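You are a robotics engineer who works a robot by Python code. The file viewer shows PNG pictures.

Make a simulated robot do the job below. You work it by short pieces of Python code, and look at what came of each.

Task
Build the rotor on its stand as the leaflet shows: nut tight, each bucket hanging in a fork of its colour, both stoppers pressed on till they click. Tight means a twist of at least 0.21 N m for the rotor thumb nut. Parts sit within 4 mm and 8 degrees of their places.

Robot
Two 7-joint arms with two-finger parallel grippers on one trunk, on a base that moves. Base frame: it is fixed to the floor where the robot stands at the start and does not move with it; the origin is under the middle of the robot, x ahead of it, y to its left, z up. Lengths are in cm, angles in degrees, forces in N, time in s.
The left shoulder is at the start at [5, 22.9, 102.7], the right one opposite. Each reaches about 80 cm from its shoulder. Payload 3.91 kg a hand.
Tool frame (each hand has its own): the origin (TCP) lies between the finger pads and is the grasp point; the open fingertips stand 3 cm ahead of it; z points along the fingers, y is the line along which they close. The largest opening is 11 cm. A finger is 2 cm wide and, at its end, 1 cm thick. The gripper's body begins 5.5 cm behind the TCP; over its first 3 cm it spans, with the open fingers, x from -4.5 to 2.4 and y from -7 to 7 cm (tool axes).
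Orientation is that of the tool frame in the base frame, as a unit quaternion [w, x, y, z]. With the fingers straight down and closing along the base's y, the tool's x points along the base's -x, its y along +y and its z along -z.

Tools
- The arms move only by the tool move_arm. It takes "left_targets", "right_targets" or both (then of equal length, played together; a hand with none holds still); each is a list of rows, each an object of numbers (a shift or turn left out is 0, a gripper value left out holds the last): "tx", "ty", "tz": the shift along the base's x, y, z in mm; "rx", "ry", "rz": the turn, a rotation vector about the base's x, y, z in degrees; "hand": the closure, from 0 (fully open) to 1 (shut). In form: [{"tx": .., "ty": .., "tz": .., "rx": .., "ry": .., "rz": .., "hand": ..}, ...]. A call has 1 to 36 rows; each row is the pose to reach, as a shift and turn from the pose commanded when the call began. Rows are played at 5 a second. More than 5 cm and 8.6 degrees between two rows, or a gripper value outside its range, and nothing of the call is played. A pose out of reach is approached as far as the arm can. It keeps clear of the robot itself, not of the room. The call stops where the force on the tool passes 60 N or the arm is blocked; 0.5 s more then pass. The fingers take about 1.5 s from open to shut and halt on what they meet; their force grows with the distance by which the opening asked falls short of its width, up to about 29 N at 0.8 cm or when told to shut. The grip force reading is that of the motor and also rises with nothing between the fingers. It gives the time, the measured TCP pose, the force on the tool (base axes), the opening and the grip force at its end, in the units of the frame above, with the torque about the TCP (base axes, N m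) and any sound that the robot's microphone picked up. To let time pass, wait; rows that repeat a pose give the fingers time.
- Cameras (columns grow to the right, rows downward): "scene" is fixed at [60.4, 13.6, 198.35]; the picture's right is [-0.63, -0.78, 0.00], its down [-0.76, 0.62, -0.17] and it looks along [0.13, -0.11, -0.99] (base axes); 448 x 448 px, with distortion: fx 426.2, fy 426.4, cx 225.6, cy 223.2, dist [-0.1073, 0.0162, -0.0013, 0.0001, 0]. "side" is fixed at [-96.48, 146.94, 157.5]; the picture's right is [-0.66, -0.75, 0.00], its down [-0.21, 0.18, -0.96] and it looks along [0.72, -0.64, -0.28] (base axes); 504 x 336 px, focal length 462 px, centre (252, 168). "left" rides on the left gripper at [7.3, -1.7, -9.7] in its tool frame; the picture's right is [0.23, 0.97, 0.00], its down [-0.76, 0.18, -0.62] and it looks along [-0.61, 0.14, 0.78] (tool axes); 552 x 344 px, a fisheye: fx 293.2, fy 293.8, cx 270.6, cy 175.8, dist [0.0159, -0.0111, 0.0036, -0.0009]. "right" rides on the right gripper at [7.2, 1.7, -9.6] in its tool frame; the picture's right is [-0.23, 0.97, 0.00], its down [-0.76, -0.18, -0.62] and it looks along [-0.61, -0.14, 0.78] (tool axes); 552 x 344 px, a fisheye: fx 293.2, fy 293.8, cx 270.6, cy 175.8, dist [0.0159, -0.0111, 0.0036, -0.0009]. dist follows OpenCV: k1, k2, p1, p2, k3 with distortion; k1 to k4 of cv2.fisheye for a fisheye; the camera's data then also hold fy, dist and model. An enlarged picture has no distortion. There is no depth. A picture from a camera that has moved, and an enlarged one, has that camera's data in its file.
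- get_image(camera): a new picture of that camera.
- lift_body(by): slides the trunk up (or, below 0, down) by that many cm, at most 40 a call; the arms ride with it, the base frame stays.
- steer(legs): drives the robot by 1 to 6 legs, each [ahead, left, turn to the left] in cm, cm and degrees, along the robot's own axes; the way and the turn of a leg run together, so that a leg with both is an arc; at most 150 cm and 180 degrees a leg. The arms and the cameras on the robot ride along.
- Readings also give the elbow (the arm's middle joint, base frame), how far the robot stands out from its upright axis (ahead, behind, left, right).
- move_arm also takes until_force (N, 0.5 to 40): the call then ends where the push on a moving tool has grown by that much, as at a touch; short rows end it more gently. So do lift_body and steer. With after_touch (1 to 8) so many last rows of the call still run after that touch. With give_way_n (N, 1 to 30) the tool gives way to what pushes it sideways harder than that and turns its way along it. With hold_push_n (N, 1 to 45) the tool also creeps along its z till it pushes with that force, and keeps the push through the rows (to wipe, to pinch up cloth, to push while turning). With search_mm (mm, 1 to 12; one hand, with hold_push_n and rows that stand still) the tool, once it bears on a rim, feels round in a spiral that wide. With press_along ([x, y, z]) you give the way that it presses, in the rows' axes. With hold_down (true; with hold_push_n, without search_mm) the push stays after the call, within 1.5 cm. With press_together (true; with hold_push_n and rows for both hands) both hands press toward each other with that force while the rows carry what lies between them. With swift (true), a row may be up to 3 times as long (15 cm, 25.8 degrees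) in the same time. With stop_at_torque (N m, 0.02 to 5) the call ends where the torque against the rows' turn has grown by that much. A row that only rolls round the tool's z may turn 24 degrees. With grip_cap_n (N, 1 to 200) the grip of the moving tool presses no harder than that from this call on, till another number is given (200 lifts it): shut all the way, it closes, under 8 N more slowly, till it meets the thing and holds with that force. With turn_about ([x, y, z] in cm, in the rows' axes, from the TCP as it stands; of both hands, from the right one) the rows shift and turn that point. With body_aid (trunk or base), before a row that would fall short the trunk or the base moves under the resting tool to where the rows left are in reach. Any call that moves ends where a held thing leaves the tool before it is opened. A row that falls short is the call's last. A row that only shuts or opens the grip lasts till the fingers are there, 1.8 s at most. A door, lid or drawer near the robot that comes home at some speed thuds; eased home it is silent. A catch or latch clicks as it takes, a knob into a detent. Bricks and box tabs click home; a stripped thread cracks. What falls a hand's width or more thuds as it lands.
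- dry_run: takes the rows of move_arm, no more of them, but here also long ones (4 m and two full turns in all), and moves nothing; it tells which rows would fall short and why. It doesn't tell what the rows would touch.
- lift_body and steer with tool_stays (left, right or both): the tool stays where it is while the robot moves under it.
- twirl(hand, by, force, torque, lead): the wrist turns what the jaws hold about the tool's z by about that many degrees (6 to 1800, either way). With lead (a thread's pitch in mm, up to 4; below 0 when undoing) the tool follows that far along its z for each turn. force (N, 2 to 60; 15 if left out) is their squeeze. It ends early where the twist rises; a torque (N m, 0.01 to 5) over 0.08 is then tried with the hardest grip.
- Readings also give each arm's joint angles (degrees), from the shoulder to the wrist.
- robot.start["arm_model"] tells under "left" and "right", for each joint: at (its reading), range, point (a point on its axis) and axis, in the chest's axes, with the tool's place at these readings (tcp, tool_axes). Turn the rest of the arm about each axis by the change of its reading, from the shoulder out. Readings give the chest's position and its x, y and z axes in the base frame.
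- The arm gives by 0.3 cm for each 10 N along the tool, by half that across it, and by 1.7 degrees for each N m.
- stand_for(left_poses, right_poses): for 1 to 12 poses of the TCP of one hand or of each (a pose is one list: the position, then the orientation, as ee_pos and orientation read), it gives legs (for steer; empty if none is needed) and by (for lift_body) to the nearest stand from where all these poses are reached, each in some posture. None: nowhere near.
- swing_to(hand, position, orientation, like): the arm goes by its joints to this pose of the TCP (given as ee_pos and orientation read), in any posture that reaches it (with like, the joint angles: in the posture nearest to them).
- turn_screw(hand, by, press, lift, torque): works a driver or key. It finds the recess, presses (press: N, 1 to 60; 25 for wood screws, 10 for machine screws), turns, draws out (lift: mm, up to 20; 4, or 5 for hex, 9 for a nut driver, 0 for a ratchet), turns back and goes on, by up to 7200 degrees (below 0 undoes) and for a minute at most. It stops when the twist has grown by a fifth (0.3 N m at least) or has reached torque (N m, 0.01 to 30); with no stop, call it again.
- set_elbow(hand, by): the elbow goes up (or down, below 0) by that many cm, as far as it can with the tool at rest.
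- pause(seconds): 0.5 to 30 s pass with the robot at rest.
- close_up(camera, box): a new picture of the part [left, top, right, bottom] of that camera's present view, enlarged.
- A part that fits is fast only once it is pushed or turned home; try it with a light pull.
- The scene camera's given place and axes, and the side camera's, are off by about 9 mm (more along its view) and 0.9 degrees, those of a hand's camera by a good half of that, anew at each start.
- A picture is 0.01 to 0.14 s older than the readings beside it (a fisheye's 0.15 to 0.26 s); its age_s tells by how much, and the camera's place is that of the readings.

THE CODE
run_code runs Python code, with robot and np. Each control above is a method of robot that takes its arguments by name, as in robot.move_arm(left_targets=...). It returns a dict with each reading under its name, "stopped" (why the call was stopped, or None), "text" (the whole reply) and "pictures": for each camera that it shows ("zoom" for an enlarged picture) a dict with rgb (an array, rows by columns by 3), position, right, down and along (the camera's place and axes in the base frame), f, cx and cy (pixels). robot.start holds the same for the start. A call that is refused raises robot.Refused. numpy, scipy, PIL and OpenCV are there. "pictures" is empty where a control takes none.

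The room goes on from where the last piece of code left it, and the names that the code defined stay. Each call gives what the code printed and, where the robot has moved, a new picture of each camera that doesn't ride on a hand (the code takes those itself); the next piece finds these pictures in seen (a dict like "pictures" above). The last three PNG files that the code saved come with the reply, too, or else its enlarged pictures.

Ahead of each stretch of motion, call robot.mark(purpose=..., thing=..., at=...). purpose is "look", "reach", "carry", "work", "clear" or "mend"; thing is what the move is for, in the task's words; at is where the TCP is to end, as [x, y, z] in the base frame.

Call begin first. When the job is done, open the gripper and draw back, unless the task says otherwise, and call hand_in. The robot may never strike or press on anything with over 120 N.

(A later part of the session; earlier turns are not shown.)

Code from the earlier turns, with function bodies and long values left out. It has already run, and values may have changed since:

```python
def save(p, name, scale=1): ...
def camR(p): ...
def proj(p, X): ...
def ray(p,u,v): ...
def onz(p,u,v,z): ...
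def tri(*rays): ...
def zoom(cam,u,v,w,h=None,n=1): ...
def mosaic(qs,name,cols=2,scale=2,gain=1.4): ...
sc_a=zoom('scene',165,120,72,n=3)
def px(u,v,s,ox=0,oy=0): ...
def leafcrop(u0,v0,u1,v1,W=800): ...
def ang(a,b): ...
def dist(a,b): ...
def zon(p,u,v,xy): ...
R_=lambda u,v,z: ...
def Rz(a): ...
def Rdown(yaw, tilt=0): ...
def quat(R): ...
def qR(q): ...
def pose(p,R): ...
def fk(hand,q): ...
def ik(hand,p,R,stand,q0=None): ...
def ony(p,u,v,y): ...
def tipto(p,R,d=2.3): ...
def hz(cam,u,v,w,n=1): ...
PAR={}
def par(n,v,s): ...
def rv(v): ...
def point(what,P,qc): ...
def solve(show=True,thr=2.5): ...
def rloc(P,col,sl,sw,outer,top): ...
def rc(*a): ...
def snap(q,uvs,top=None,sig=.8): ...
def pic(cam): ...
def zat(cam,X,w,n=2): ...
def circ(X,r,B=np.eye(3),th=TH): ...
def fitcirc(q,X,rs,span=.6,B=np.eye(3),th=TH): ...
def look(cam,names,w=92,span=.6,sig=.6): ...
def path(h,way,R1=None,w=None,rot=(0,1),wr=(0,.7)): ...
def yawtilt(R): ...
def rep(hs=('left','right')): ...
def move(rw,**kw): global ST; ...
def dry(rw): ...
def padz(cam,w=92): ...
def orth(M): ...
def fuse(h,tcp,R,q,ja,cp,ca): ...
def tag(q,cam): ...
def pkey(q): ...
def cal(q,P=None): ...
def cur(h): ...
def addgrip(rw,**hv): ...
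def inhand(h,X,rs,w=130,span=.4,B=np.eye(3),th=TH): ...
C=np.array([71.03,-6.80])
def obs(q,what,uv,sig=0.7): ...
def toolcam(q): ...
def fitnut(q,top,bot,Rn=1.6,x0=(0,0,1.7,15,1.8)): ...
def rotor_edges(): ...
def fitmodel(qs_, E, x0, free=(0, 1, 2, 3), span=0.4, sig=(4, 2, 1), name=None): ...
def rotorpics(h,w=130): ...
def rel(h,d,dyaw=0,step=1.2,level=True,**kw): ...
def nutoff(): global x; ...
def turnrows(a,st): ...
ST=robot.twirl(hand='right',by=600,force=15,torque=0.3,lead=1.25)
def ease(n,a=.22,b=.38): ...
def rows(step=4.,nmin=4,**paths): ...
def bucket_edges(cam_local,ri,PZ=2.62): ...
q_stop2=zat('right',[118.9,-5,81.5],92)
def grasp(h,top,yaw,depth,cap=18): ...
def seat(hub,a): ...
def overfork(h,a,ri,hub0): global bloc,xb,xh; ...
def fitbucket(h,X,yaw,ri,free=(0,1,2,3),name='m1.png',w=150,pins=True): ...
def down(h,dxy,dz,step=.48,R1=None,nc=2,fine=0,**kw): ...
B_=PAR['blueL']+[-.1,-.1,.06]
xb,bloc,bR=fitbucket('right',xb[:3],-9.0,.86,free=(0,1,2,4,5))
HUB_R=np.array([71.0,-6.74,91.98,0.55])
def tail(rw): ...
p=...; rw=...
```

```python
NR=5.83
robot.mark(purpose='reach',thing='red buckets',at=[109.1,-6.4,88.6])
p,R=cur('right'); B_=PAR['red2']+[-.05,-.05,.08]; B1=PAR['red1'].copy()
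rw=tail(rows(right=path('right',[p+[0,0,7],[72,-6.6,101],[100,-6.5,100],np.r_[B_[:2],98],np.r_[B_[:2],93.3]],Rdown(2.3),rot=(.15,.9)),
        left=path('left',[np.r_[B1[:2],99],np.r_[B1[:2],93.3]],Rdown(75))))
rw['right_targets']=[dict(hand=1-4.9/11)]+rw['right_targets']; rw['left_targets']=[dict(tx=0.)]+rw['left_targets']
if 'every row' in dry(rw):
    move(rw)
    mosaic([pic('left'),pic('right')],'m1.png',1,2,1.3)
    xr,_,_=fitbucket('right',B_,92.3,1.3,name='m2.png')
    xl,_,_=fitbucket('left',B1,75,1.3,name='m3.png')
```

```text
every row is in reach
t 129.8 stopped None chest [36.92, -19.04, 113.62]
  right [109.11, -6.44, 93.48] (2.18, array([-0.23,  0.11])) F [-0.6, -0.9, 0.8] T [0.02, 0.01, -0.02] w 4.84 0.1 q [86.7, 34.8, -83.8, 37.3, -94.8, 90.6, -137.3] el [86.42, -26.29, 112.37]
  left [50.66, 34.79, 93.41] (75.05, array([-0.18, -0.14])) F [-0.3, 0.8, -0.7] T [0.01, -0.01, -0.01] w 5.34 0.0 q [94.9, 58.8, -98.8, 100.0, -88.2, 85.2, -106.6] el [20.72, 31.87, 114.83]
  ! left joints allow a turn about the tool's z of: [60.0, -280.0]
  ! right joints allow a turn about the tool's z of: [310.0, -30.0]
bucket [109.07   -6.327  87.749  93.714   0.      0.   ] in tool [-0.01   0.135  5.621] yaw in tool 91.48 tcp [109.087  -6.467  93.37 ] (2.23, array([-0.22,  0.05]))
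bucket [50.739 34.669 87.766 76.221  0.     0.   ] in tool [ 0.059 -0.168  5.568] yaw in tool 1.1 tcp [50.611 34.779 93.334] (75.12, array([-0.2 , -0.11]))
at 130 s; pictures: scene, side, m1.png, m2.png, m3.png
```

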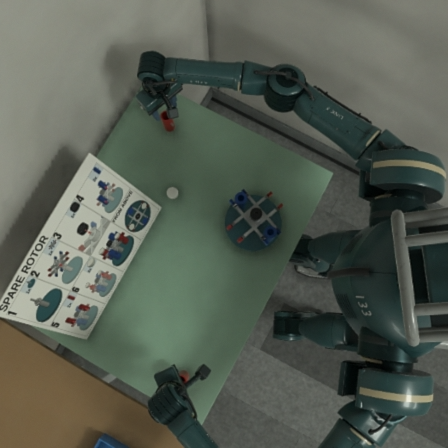

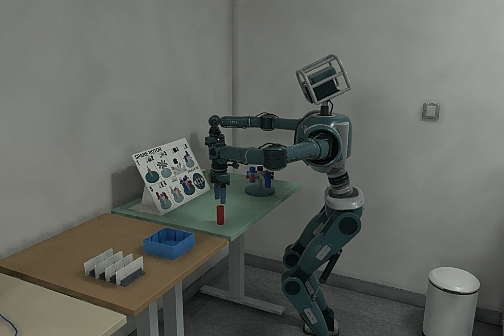

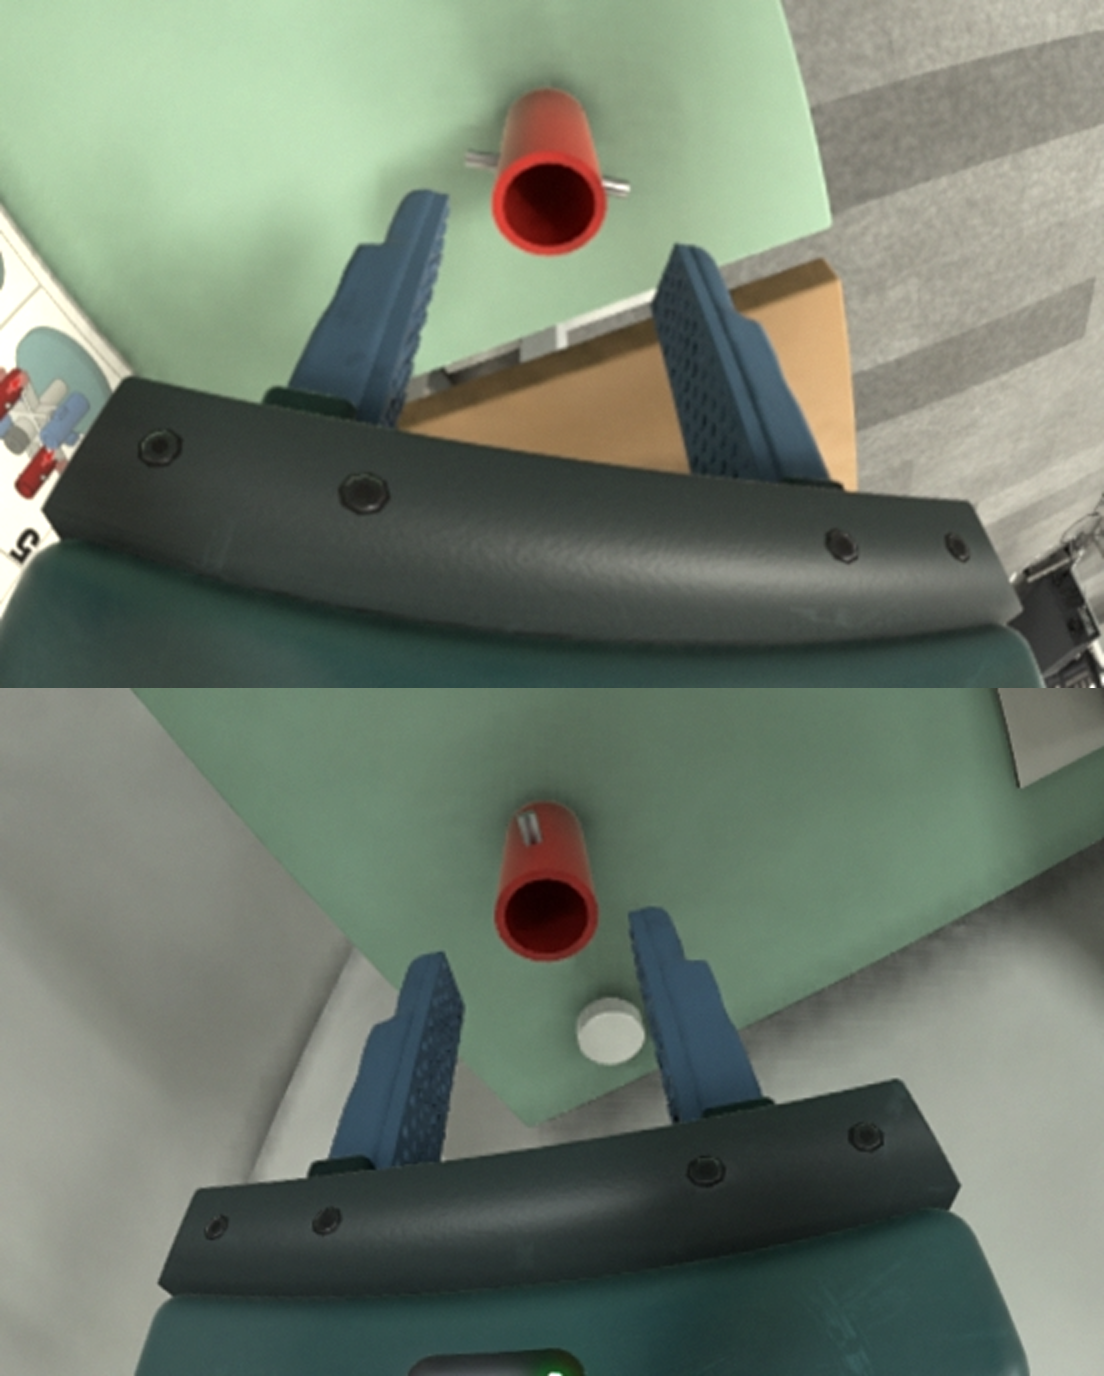

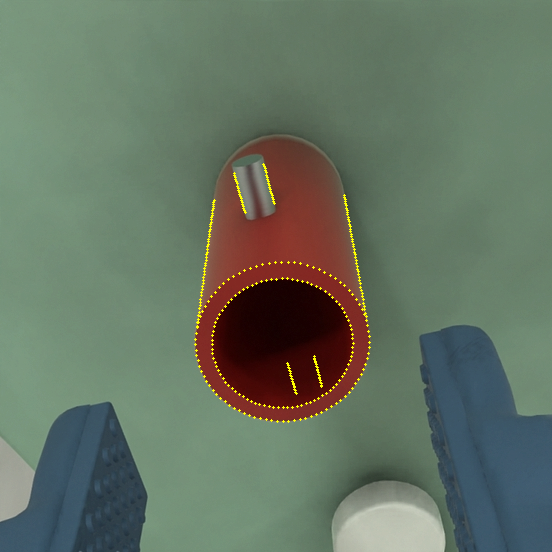

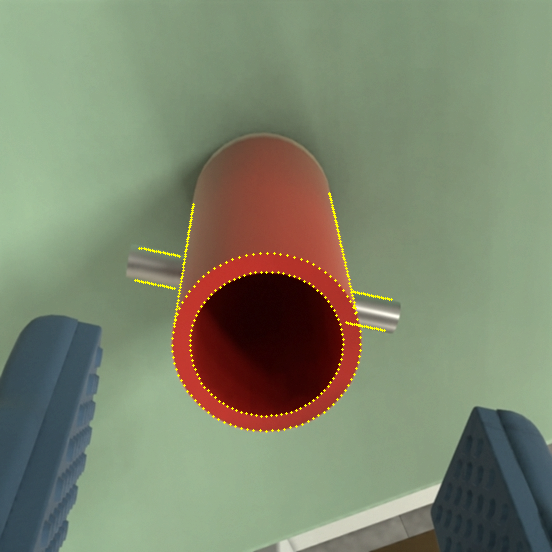

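```python
q_stop2b=zat('right',[118.9,-5,81.5],92)
def gpath(h,top,yaw,depth):
    t=np.array(top[:3])+[0,0,3-depth]; p,R=cur(h)
    return path(h,[np.r_[t[:2],(p[2]*2+t[2])/3],t],Rdown(yaw),rot=(0,.7))
move(addgrip(rows(step=1.4,left=gpath('left',xl,75.8,1.5),right=gpath('right',xr,3.3,2.1)),left=1,right=1),grip_cap_n=18)
xl,bloc_l,_=fitbucket('left',xl[:3],75.8,1.3,free=(0,1,2,4,5))
xr,bloc,_=fitbucket('right',xr[:3],93.3,1.3,free=range(6))
dy_r=xr[3]-90-yawtilt(cur('right')[1])[0]
if all(3.0<ST[h+'_grip_width']<3.3 for h in('left','right')) and abs(bloc[0])<.4 and abs(dy_r)<4:
    robot.mark(purpose='carry',thing='red bucket',at=[71.05,-12.55,93.0])
    p,R=cur('right'); s_=seat(HUB_R,-90)-Rdown(.55)@bloc; pl,_=cur('left')
    rw=tail(rows(right=path('right',[p+[0,0,7],[100,-8,101],[75,-12.8,103.5],np.r_[s_[:2],103],np.r_[s_[:2],100.1]],Rdown(0.55-dy_r),rot=(.15,.9)),
       left=path('left',[pl+[0,0,10],[56,27,103]],Rdown(85),rot=(.2,1))))
    if 'every row' in dry(rw):
        move(rw); overfork('right',-90,1.3,HUB_R)
```

```text
t 132.7 stopped None chest [36.95, -19.01, 113.64]
  left [50.75, 34.65, 89.05] (75.62, array([0.11, 0.23])) F [0.1, -0.6, -0.4] T [0.0, -0.03, 0.0] w 3.12 15.6 q [91.7, 58.0, -102.1, 99.5, -91.1, 79.2, -105.6] el [21.06, 31.92, 113.67]
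  right [109.13, -6.48, 88.64] (3.21, array([0., 0.])) F [-0.3, -0.3, -0.9] T [0.01, -0.01, -0.01] w 3.13 17.2 q [82.2, 33.5, -84.1, 35.1, -95.1, 85.6, -139.2] el [86.0, -25.73, 110.22]
  ! left joints allow a turn about the tool's z of: [60.0, -270.0]
  ! right joints allow a turn about the tool's z of: [310.0, -30.0]
bucket [50.796 34.628 87.853 75.8   -0.739  0.166] in tool [0.029 0.001 1.292] yaw in tool 0.19 tcp [50.801 34.65  89.145] (75.61, array([0.14, 0.24]))
bucket [109.084  -6.413  87.802  93.612   0.229   0.626] in tool [ 0.023 -0.023  0.802] yaw in tool 90.33 tcp [109.106  -6.39   88.603] (3.28, array([0.03, 0.02]))
every row is in reach
t 136.8 stopped None chest [36.95, -19.01, 113.69]
  right [71.04, -12.61, 100.01] (0.23, array([-0.11, -0.  ])) F [-0.8, 0.4, -0.7] T [0.03, 0.01, -0.02] w 3.12 16.7 q [92.8, 56.2, -79.7, 138.1, -79.4, 97.2, -54.8] el [86.98, -38.0, 114.66]
  left [55.93, 27.04, 103.15] (84.73, array([0.25, 0.07])) F [-0.3, 0.6, -0.6] T [0.01, -0.02, 0.01] w 3.12 15.7 q [105.4, 47.9, -94.6, 103.1, -78.5, 94.3, -82.6] el [26.06, 31.53, 119.26]
  ! left joints allow a turn about the tool's z of: [90.0, -270.0]
  ! right joints allow a turn about the tool's z of: [230.0, -120.0]
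hub [71.018 -6.645 91.961  0.57   0.     0.   ]
bucket [ 71.046 -12.566  99.249   0.2     0.224   0.715] in tool [ 0.032 -0.016  0.778] yaw in tool 0.0 tcp [ 71.079 -12.55  100.027] (0.2, array([-0.06, -0.02]))
seat - top [ 0.029  0.091 -7.128] seat - bottom [0.123 0.062 0.372]
at 137 s; pictures: scene, side, m1.png, m2.png, m3.png
```

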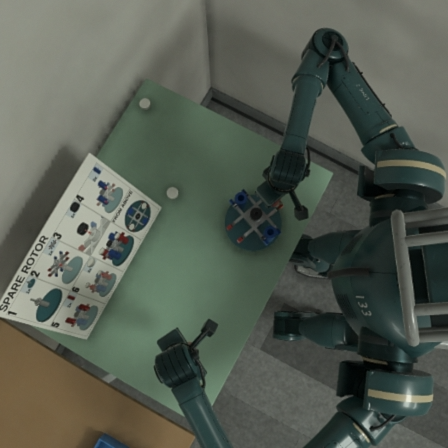

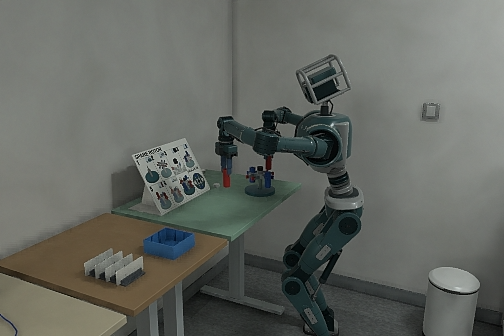

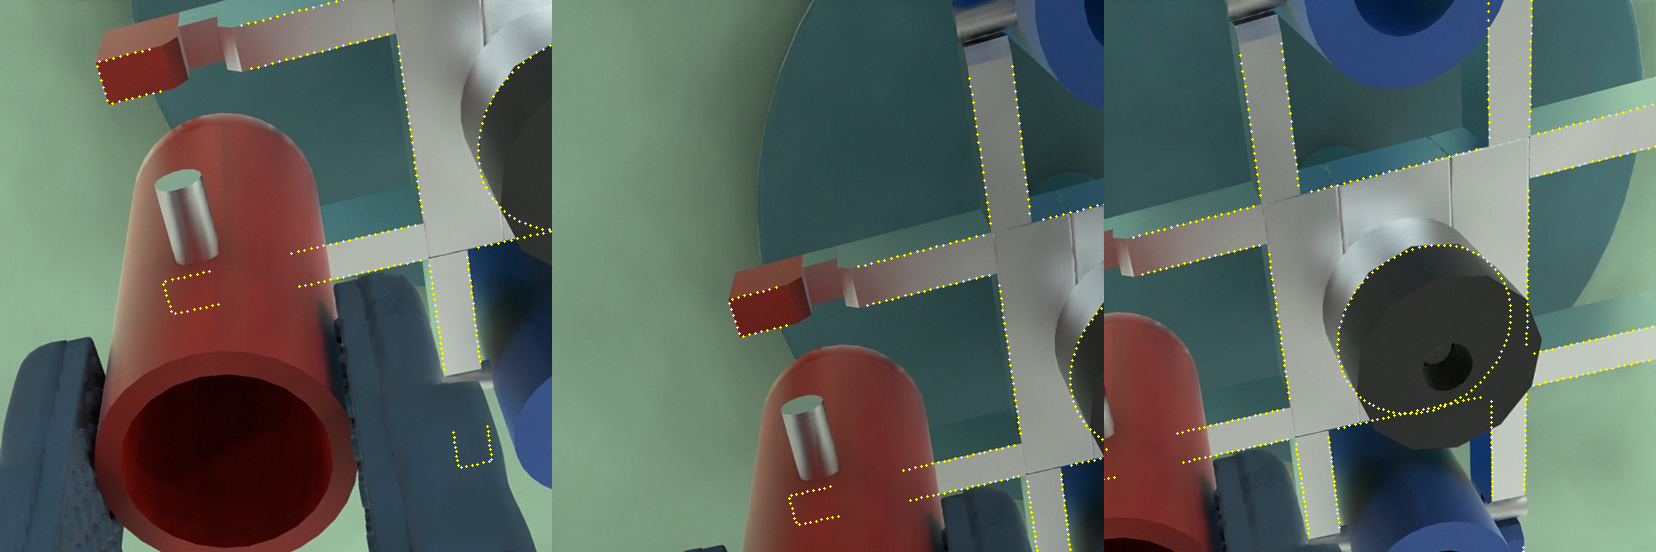

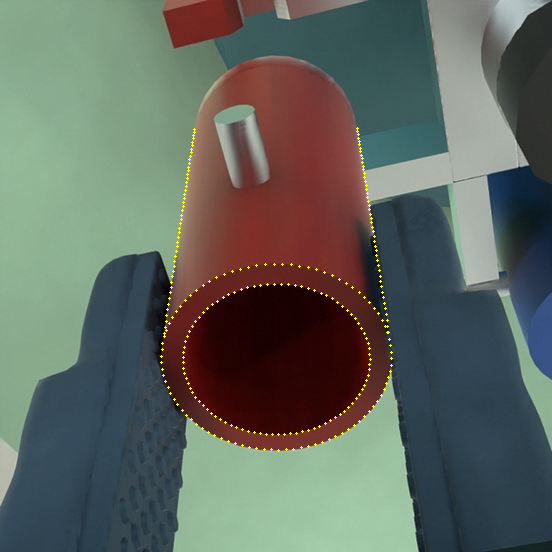

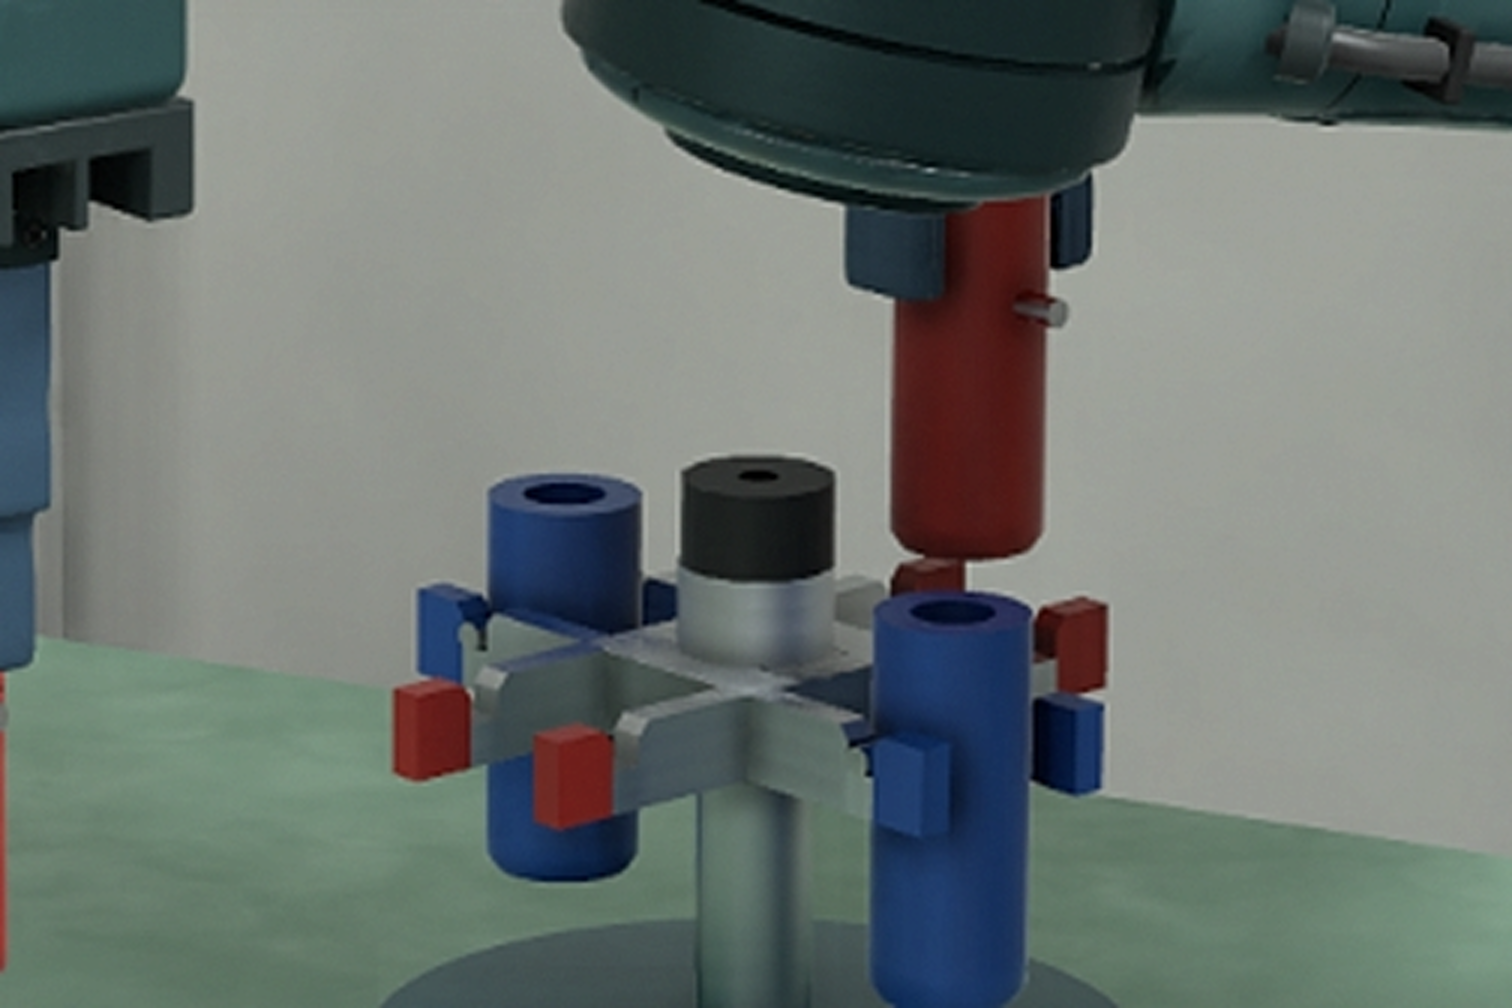

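```python
down('right',[.05,.06],7.6,fine=1.2,until_force=5)
overfork('right',-90,1.3,HUB_R)
sd_s=zat('side',PAR['stop1'],30,5)
mosaic([q_stop2,q_stop2b,sd_s],'m1.png',2,1.5,1.3)
```

```text
t 141.3 stopped stopped in row 20 (right hand): the force on the tool changed by as much as was asked; the commanded pose now lies on the row's line, as far along as the tool got chest [36.95, -19.01, 113.69]
  right [71.05, -12.49, 92.95] (0.23, array([-0.11, -0.  ])) F [-0.4, -0.3, 0.9] T [0.0, 0.01, 0.01] w 3.12 17.1 q [82.9, 56.7, -86.6, 138.9, -94.4, 91.3, -55.4] el [86.35, -38.22, 111.6]
  ! right joints allow a turn about the tool's z of: [220.0, -110.0]
  ! stopped in row 20 (right hand): the force on the tool changed by as much as was asked; the commanded pose now lies on the row's line, as far along as the tool got
hub [70.962 -6.663 91.948  0.732  0.     0.   ]
bucket [ 71.068 -12.438  92.077   0.22    0.313  -0.006] in tool [-0.001 -0.026  0.825] yaw in tool 0.0 tcp [ 71.067 -12.412  92.902] (0.22, array([-0.06, -0.05]))
seat - top [-0.032 -0.054  0.031] seat - bottom [-0.032 -0.095  7.531]
at 141 s; pictures: scene, side, m2.png, m3.png, m1.png
```

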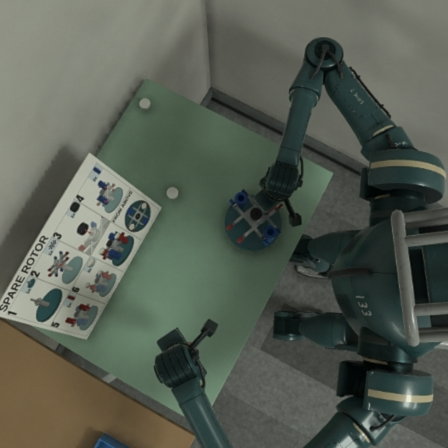

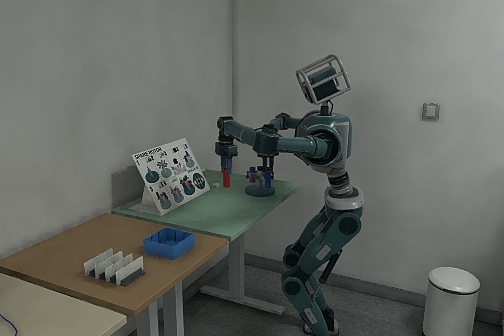

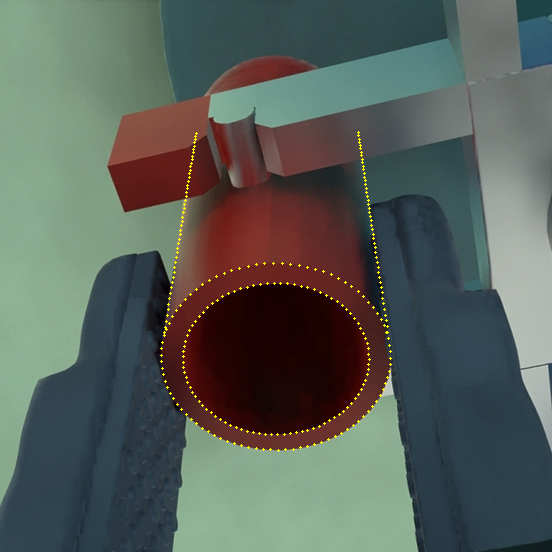

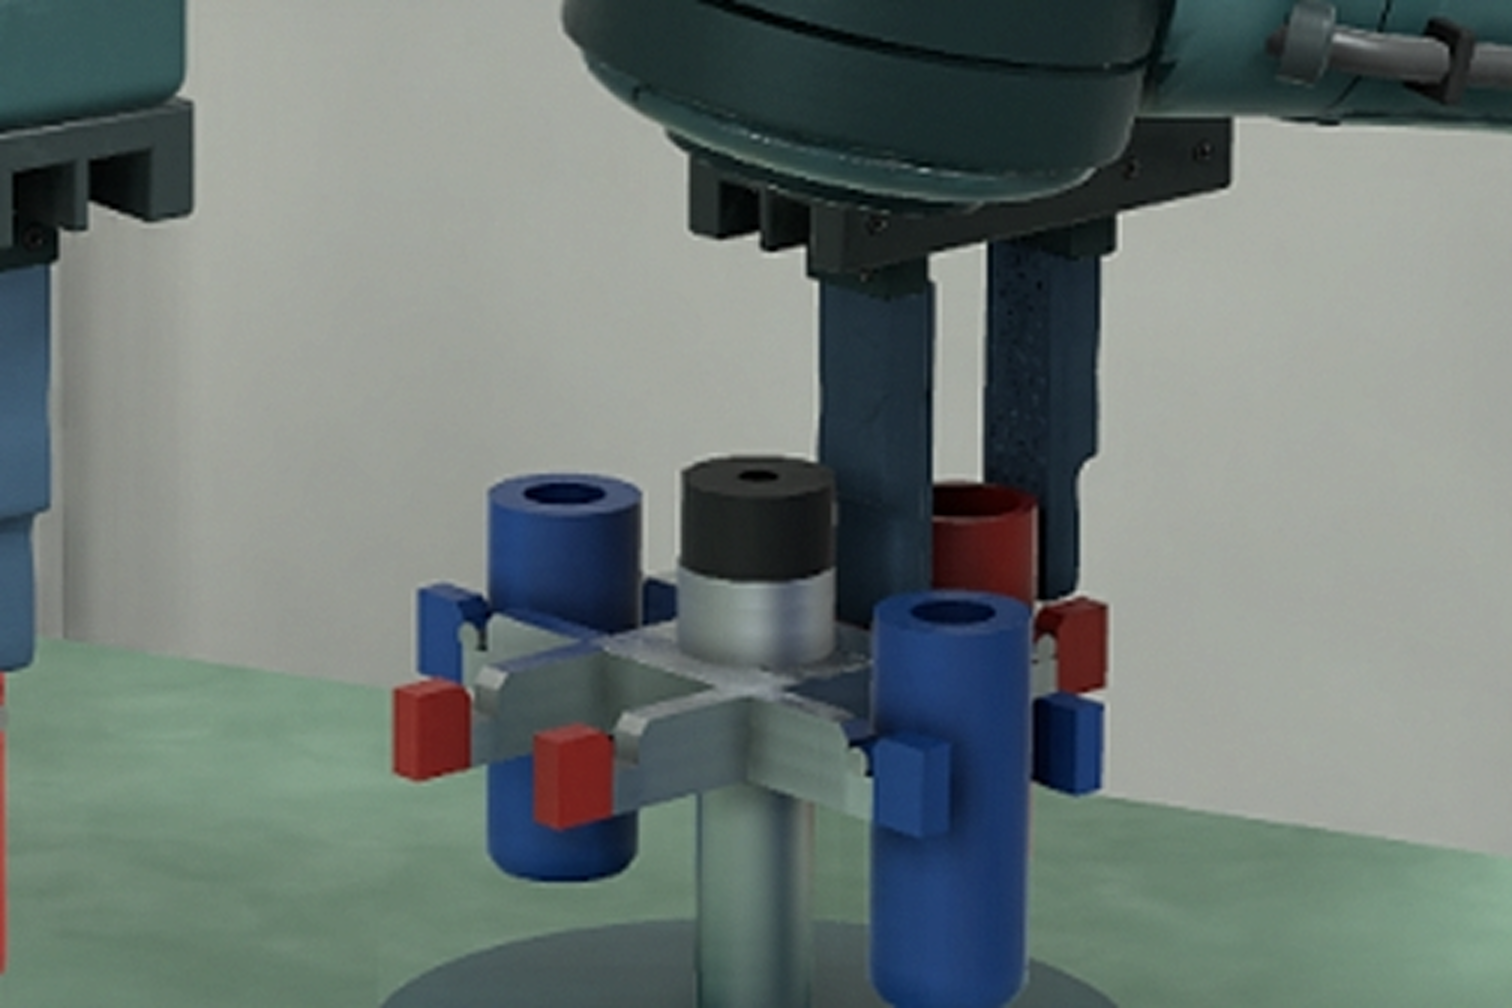

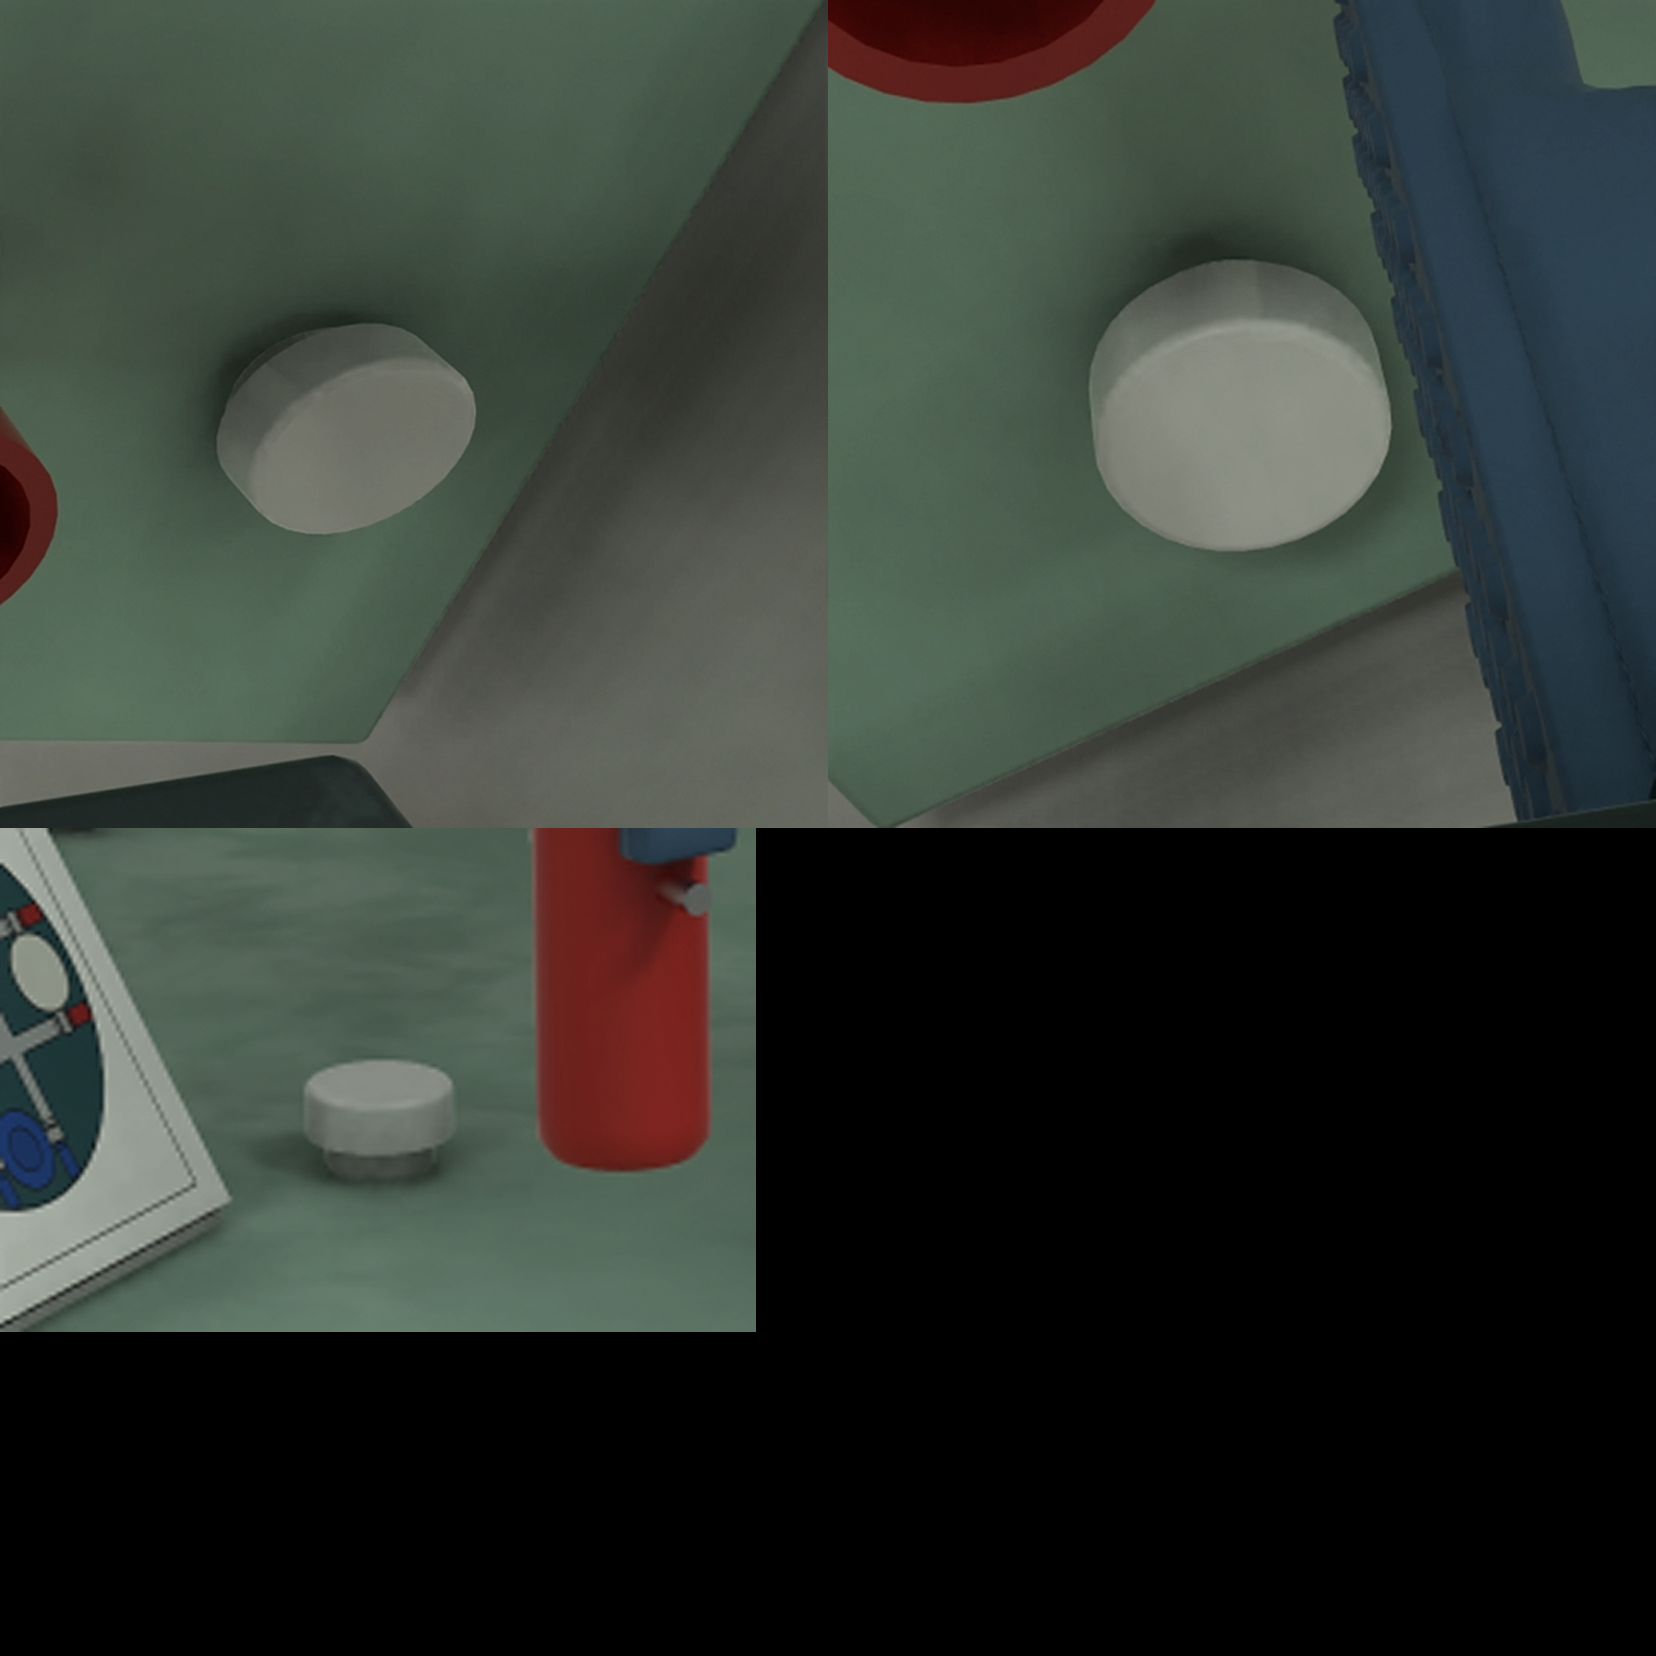

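```python
S2,e=tri(ray(cal(q_stop2),*px(362,448,1.5)),ray(cal(q_stop2b),*px(1243,438,1.5,828)),ray(cal(sc_a),*px(201,243,2))); print(S2,e)
sq=cal(sd_s)
for n,uv in dict(top=(378,1082),headb=(379,1131),bot=(379,1165),l=(303,1110),r=(455,1110),pl=(323,1155),pr=(437,1155)).items(): print(n,zon(sq,*px(*uv,1.5,0,828),PAR['stop1'])-PAR['stop1'])
RT=Rdown(23,30)
g2=S2-[0,0,1.0]-RT[:,2]*3.0; pre2=g2-RT[:,2]*4.5; print(g2,pre2)
p,R=cur('right'); pl,_=cur('left')
HUB_L=np.array([71.12,-6.66,91.85,0.55]); s_=seat(HUB_L,90)-Rdown(90.55)@bloc_l
rw=tail(rows(right=path('right',[p+[0,0,7],[77,-12.5,100.5],[100,-10,99],pre2-RT[:,2]*6,pre2],RT,5.2,rot=(.2,.9),wr=(.2,.5)),
  left=path('left',[[66,8,103.5],np.r_[s_[:2]+[0,.5],103.5],np.r_[s_[:2],100.5]],Rdown(90.4))))
for d in rw['right_targets']: d['hand']=min(d['hand'],1-4.2/11)
rw['right_targets']=[dict(hand=1-4.2/11)]+rw['right_targets']; rw['left_targets']=[dict(tx=0.)]+rw['left_targets']
dry(rw); print(len(rw['left_targets']))
for a,b in zip(rw['right_targets'],rw['left_targets']): print({k_:round(v,2) for k_,v in a.items()},round(b.get('ty',0)))
```

```text
[118.914  -4.936  81.836] [0.06620334483020052, 0.04958575741303831, 0.03277329105472216]
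top [-0.008 -0.011 -0.003]
headb [-0.014 -0.018 -1.157]
bot [-0.009 -0.012 -1.958]
l [ 0.99   1.343 -0.633]
r [-1.045 -1.375 -0.684]
pl [ 0.735  0.992 -1.701]
pr [-0.793 -1.048 -1.74 ]
[117.533  -5.522  83.434] [115.462  -6.401  87.331]
every row is in reach
22
{'hand': 0.62} 0
{'tx': 0.03, 'ty': -0.0, 'tz': 4.42, 'rx': 0.0, 'ry': -0.0, 'rz': 0.0, 'hand': 0.62} -2
{'tx': 0.54, 'ty': -0.01, 'tz': 17.68, 'rx': 0.0, 'ry': -0.0, 'rz': 0.0, 'hand': 0.62} -10
{'tx': 3.38, 'ty': -0.05, 'tz': 39.6, 'rx': 0.0, 'ry': -0.0, 'rz': 0.0, 'hand': 0.62} -21
{'tx': 16.48, 'ty': -0.24, 'tz': 67.12, 'rx': 0.0, 'ry': -0.0, 'rz': 0.0, 'hand': 0.62} -38
{'tx': 53.16, 'ty': 0.34, 'tz': 73.84, 'rx': 0.0, 'ry': -0.0, 'rz': 0.0, 'hand': 0.62} -59
{'tx': 91.95, 'ty': 3.33, 'tz': 72.96, 'rx': 0.63, 'ry': -3.02, 'rz': 2.27, 'hand': 0.62} -80
{'tx': 130.66, 'ty': 7.03, 'tz': 71.12, 'rx': 1.25, 'ry': -6.05, 'rz': 4.54, 'hand': 0.62} -100
{'tx': 169.31, 'ty': 11.07, 'tz': 68.8, 'rx': 1.88, 'ry': -9.07, 'rz': 6.81, 'hand': 0.58} -121
{'tx': 207.86, 'ty': 15.38, 'tz': 65.65, 'rx': 2.5, 'ry': -12.09, 'rz': 9.09, 'hand': 0.54} -142
{'tx': 246.17, 'ty': 20.02, 'tz': 60.57, 'rx': 3.13, 'ry': -15.11, 'rz': 11.36, 'hand': 0.53} -163
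{'tx': 284.01, 'ty': 25.08, 'tz': 53.01, 'rx': 3.76, 'ry': -18.14, 'rz': 13.63, 'hand': 0.53} -184
{'tx': 320.96, 'ty': 30.66, 'tz': 42.16, 'rx': 4.38, 'ry': -21.16, 'rz': 15.9, 'hand': 0.53} -205
{'tx': 356.07, 'ty': 36.88, 'tz': 26.94, 'rx': 5.01, 'ry': -24.17, 'rz': 18.16, 'hand': 0.53} -225
{'tx': 386.95, 'ty': 43.32, 'tz': 7.98, 'rx': 5.6, 'ry': -27.03, 'rz': 20.31, 'hand': 0.53} -244
{'tx': 411.02, 'ty': 49.26, 'tz': -12.12, 'rx': 6.11, 'ry': -29.51, 'rz': 22.18, 'hand': 0.53} -261
{'tx': 427.41, 'ty': 54.06, 'tz': -30.33, 'rx': 6.13, 'ry': -29.62, 'rz': 22.26, 'hand': 0.53} -272
{'tx': 437.1, 'ty': 57.4, 'tz': -43.98, 'rx': 6.13, 'ry': -29.62, 'rz': 22.26, 'hand': 0.53} -277
{'tx': 441.93, 'ty': 59.27, 'tz': -52.02, 'rx': 6.13, 'ry': -29.62, 'rz': 22.26, 'hand': 0.53} -279
{'tx': 443.7, 'ty': 60.0, 'tz': -55.23, 'rx': 6.13, 'ry': -29.62, 'rz': 22.26, 'hand': 0.53} -279
{'tx': 443.91, 'ty': 60.09, 'tz': -55.64, 'rx': 6.13, 'ry': -29.62, 'rz': 22.26, 'hand': 0.53} -279
{'tx': 443.95, 'ty': 60.11, 'tz': -55.71, 'rx': 6.13, 'ry': -29.62, 'rz': 22.26, 'hand': 0.53} -279
at 141 s; pictures: scene, side
```

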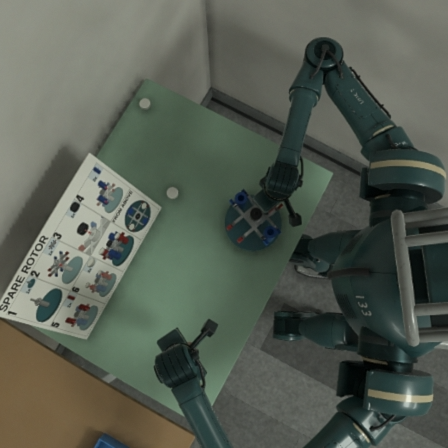

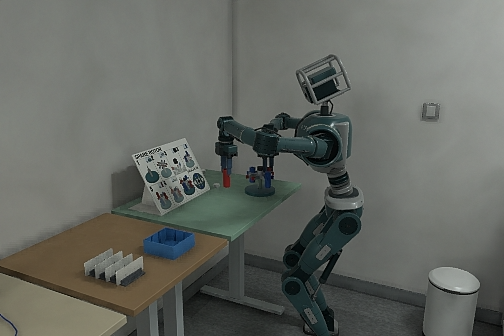

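```python
robot.mark(purpose='carry',thing='second red bucket',at=[71.0,-0.85,93.3])
move(rw)
bloc=bloc_l; overfork('left',90,1.3,HUB_L)
```

```text
t 146.0 stopped None chest [36.96, -19.01, 113.62]
  right [115.44, -6.53, 87.45] (23.32, array([26.25, 11.4 ])) F [0.1, -0.4, -0.9] T [0.02, 0.02, -0.05] w 5.08 0.0 q [76.6, 45.0, -83.9, 54.2, -112.4, 55.9, -145.3] el [86.67, -31.95, 108.2]
  left [71.07, -0.77, 100.37] (90.49, array([0.08, 0.08])) F [0.0, 0.3, 0.0] T [-0.02, 0.0, -0.02] w 3.12 16.0 q [103.4, -1.2, -93.4, 88.9, -76.5, 86.7, -42.9] el [48.95, 19.44, 120.67]
  ! left joints allow a turn about the tool's z of: [130.0, -240.0]
  ! right joints allow a turn about the tool's z of: [330.0, -30.0]
hub [71.12  -6.72  91.991  0.513  0.     0.   ]
bucket [71.059 -0.826 99.059 90.48  -0.959  0.012] in tool [0.023 0.    1.306] yaw in tool 0.0 tcp [ 71.058  -0.804 100.365] (90.48, array([0.03, 0.05]))
seat - top [ 0.009 -0.064 -6.909] seat - bottom [0.011 0.061 0.59 ]
at 146 s; pictures: scene, side, m1.png, m2.png, m3.png
```

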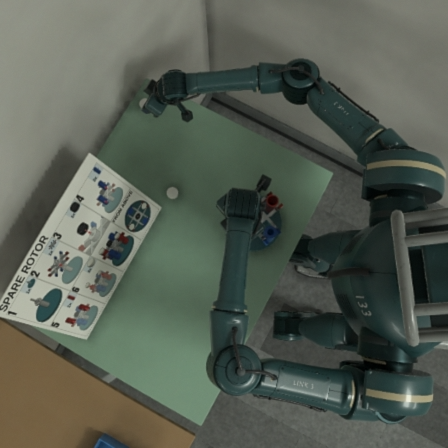

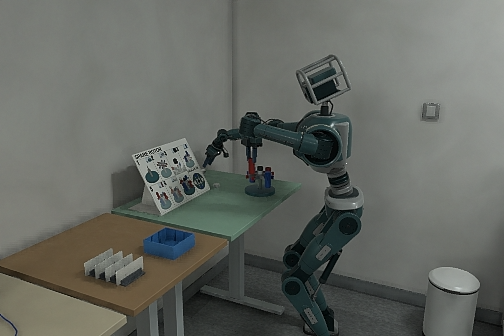

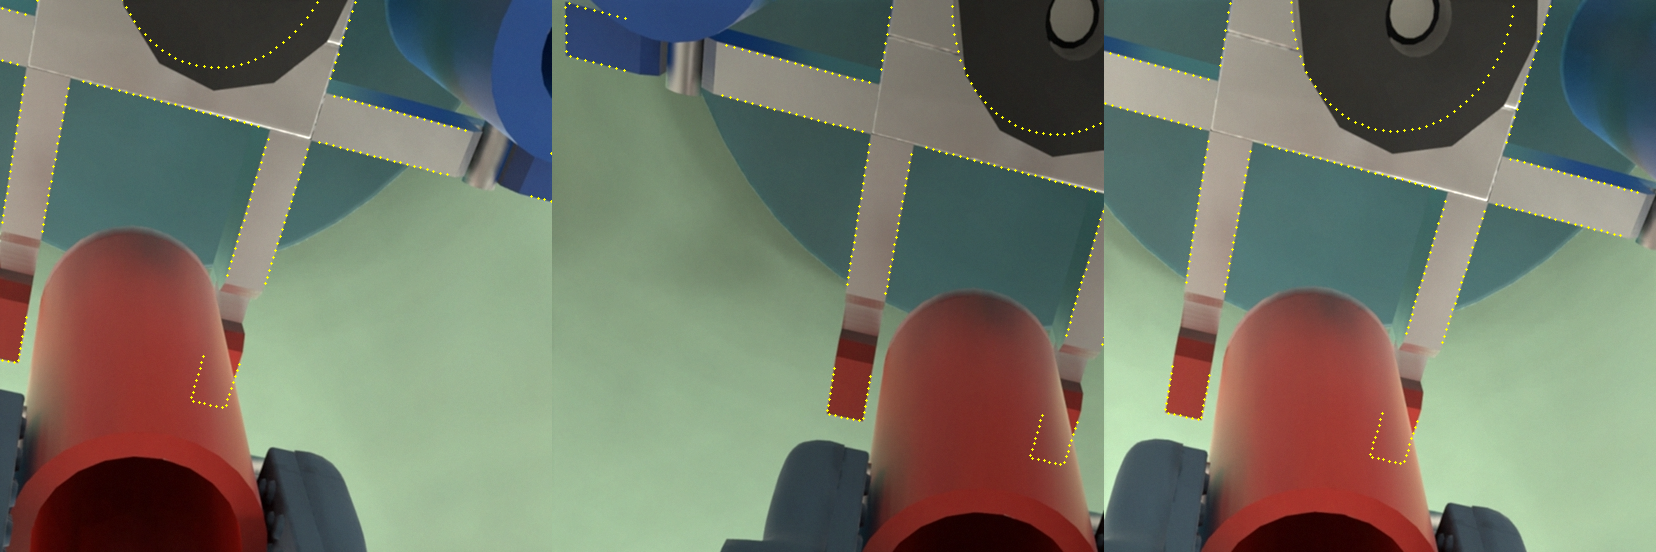

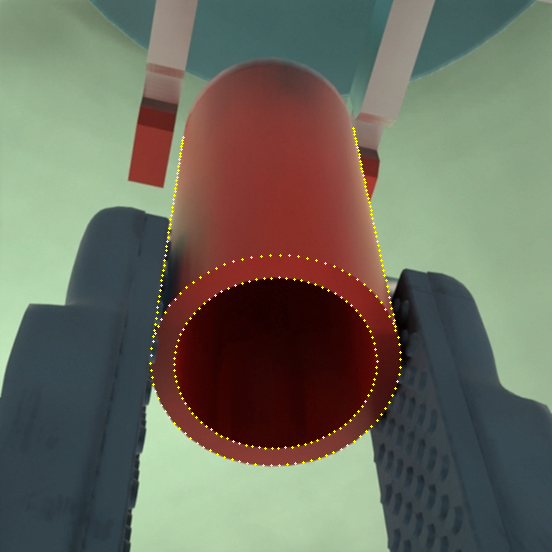

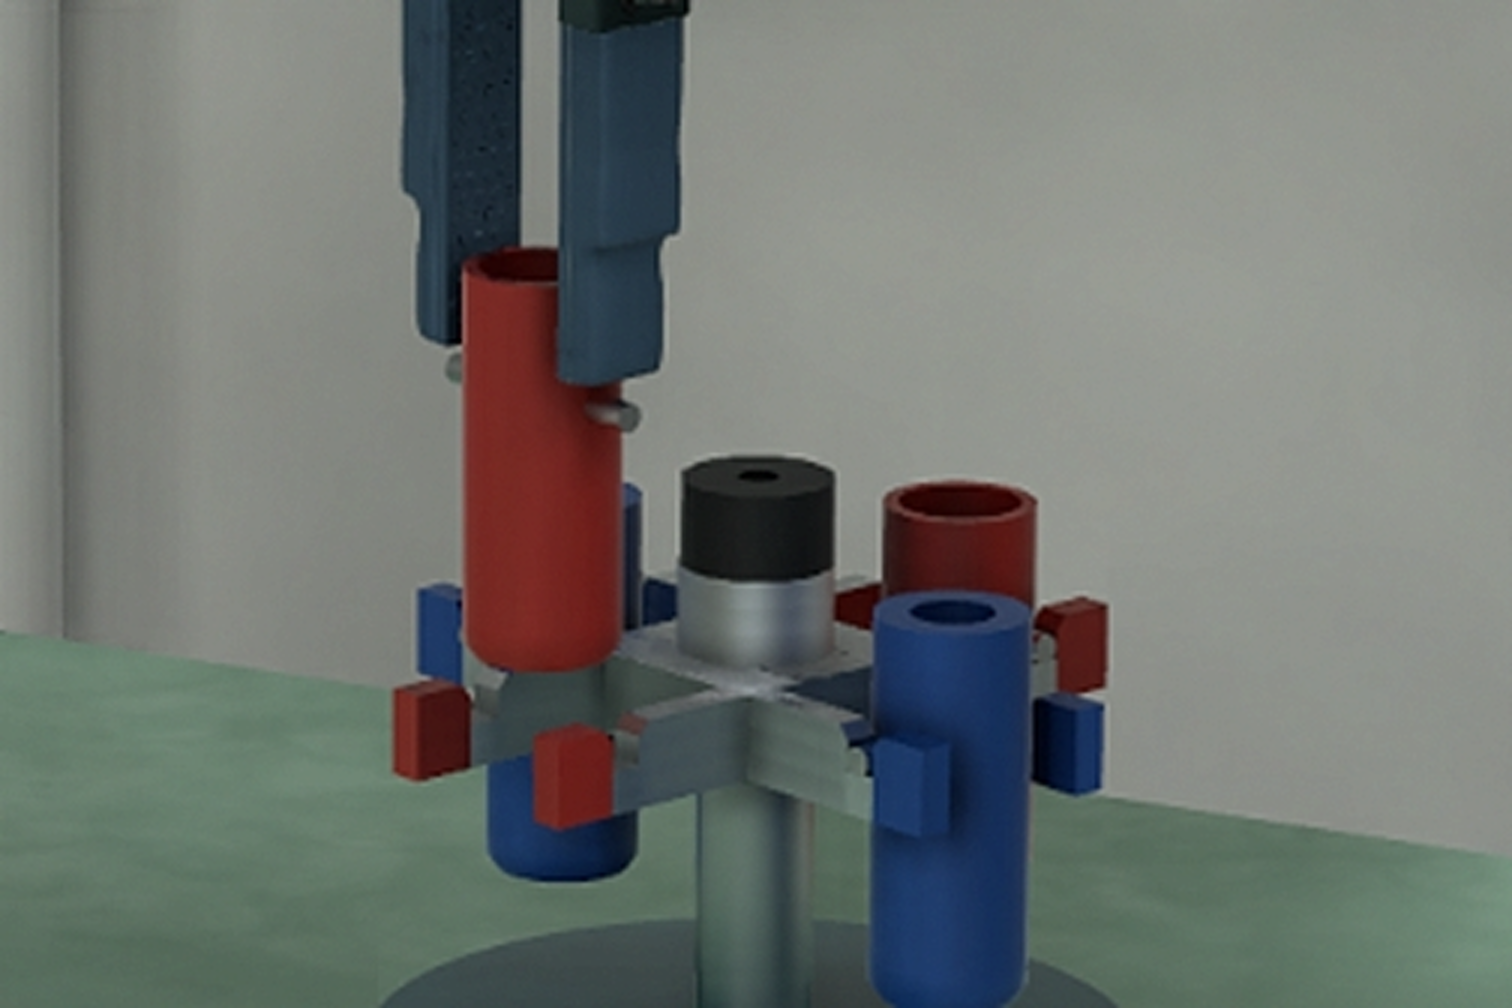

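```python
down('left',[0,-.04],7.4,fine=1.2,until_force=5)
overfork('left',90,1.3,HUB_L)
def stopper_edges(c):
    S=[]; r=1.7; d=np.hypot(c[0],c[1]); a0=np.arctan2(c[1],c[0]); da=np.arccos(r/d)
    for t in np.linspace(a0+da,a0+2*np.pi-da,60): S.append([[1.665*np.cos(t),1.665*np.sin(t),-.045],[-np.sin(t),np.cos(t),0]])
    for t in np.linspace(a0-da,a0+da,60): S.append([[r*np.cos(t),r*np.sin(t),-1.19],[-np.sin(t),np.cos(t),0]])
    for s_ in (1,-1):
        for zz in np.arange(.2,1.15,.06): S.append([[r*np.cos(a0+s_*da),r*np.sin(a0+s_*da),-zz],[0,0,1]])
    return np.array(S)
def fitstop(h,X,free=(0,1,2),name='m1.png',w=130):
    q=zat(h,np.array(X)-[0,0,1],w); qc=cal(q)
    xs_=fitmodel([q],stopper_edges(qc['position']-X),np.r_[X,0],free=free,name=name)
    loc=qc['R'].T@(xs_[:3]-qc['tcp']); print('stopper',xs_,'in tool',loc,'tcp',qc['tcp'],yawtilt(qc['R']))
    return xs_,loc,q
fitstop('right',S2,(0,1))
x2,sloc,q2=fitstop('right',S2)
```

```text
t 150.6 stopped stopped in row 19 (left hand): the force on the tool changed by as much as was asked; the commanded pose now lies on the row's line, as far along as the tool got chest [36.94, -19.02, 113.68]
  left [71.17, -0.92, 93.34] (90.49, array([0.08, 0.08])) F [0.3, 1.1, 0.2] T [-0.01, -0.01, 0.01] w 3.12 16.2 q [97.5, -2.0, -99.8, 89.7, -82.4, 80.2, -41.8] el [49.7, 19.61, 117.85]
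  ! left joints allow a turn about the tool's z of: [130.0, -230.0]
  ! stopped in row 19 (left hand): the force on the tool changed by as much as was asked; the commanded pose now lies on the row's line, as far along as the tool got
hub [71.017 -6.656 92.01   0.546  0.     0.   ]
bucket [71.111 -0.839 92.079 90.48  -0.107  0.547] in tool [-0.006  0.014  1.349] yaw in tool 0.0 tcp [71.124 -0.848 93.428] (90.48, array([0.  , 0.12]))
seat - top [-0.15   0.013  0.091] seat - bottom [-0.078  0.027  7.591]
stopper [119.273  -4.977  81.836   0.      0.      0.   ] in tool [-0.745 -0.222  6.907] tcp [115.414  -6.391  87.441] (23.3, array([26.37, 11.31]))
stopper [119.558  -4.855  81.624   0.      0.      0.   ] in tool [-0.907 -0.223  7.246] tcp [115.414  -6.391  87.441] (23.3, array([26.37, 11.31]))
at 151 s; pictures: scene, side, m2.png, m3.png, m1.png
```

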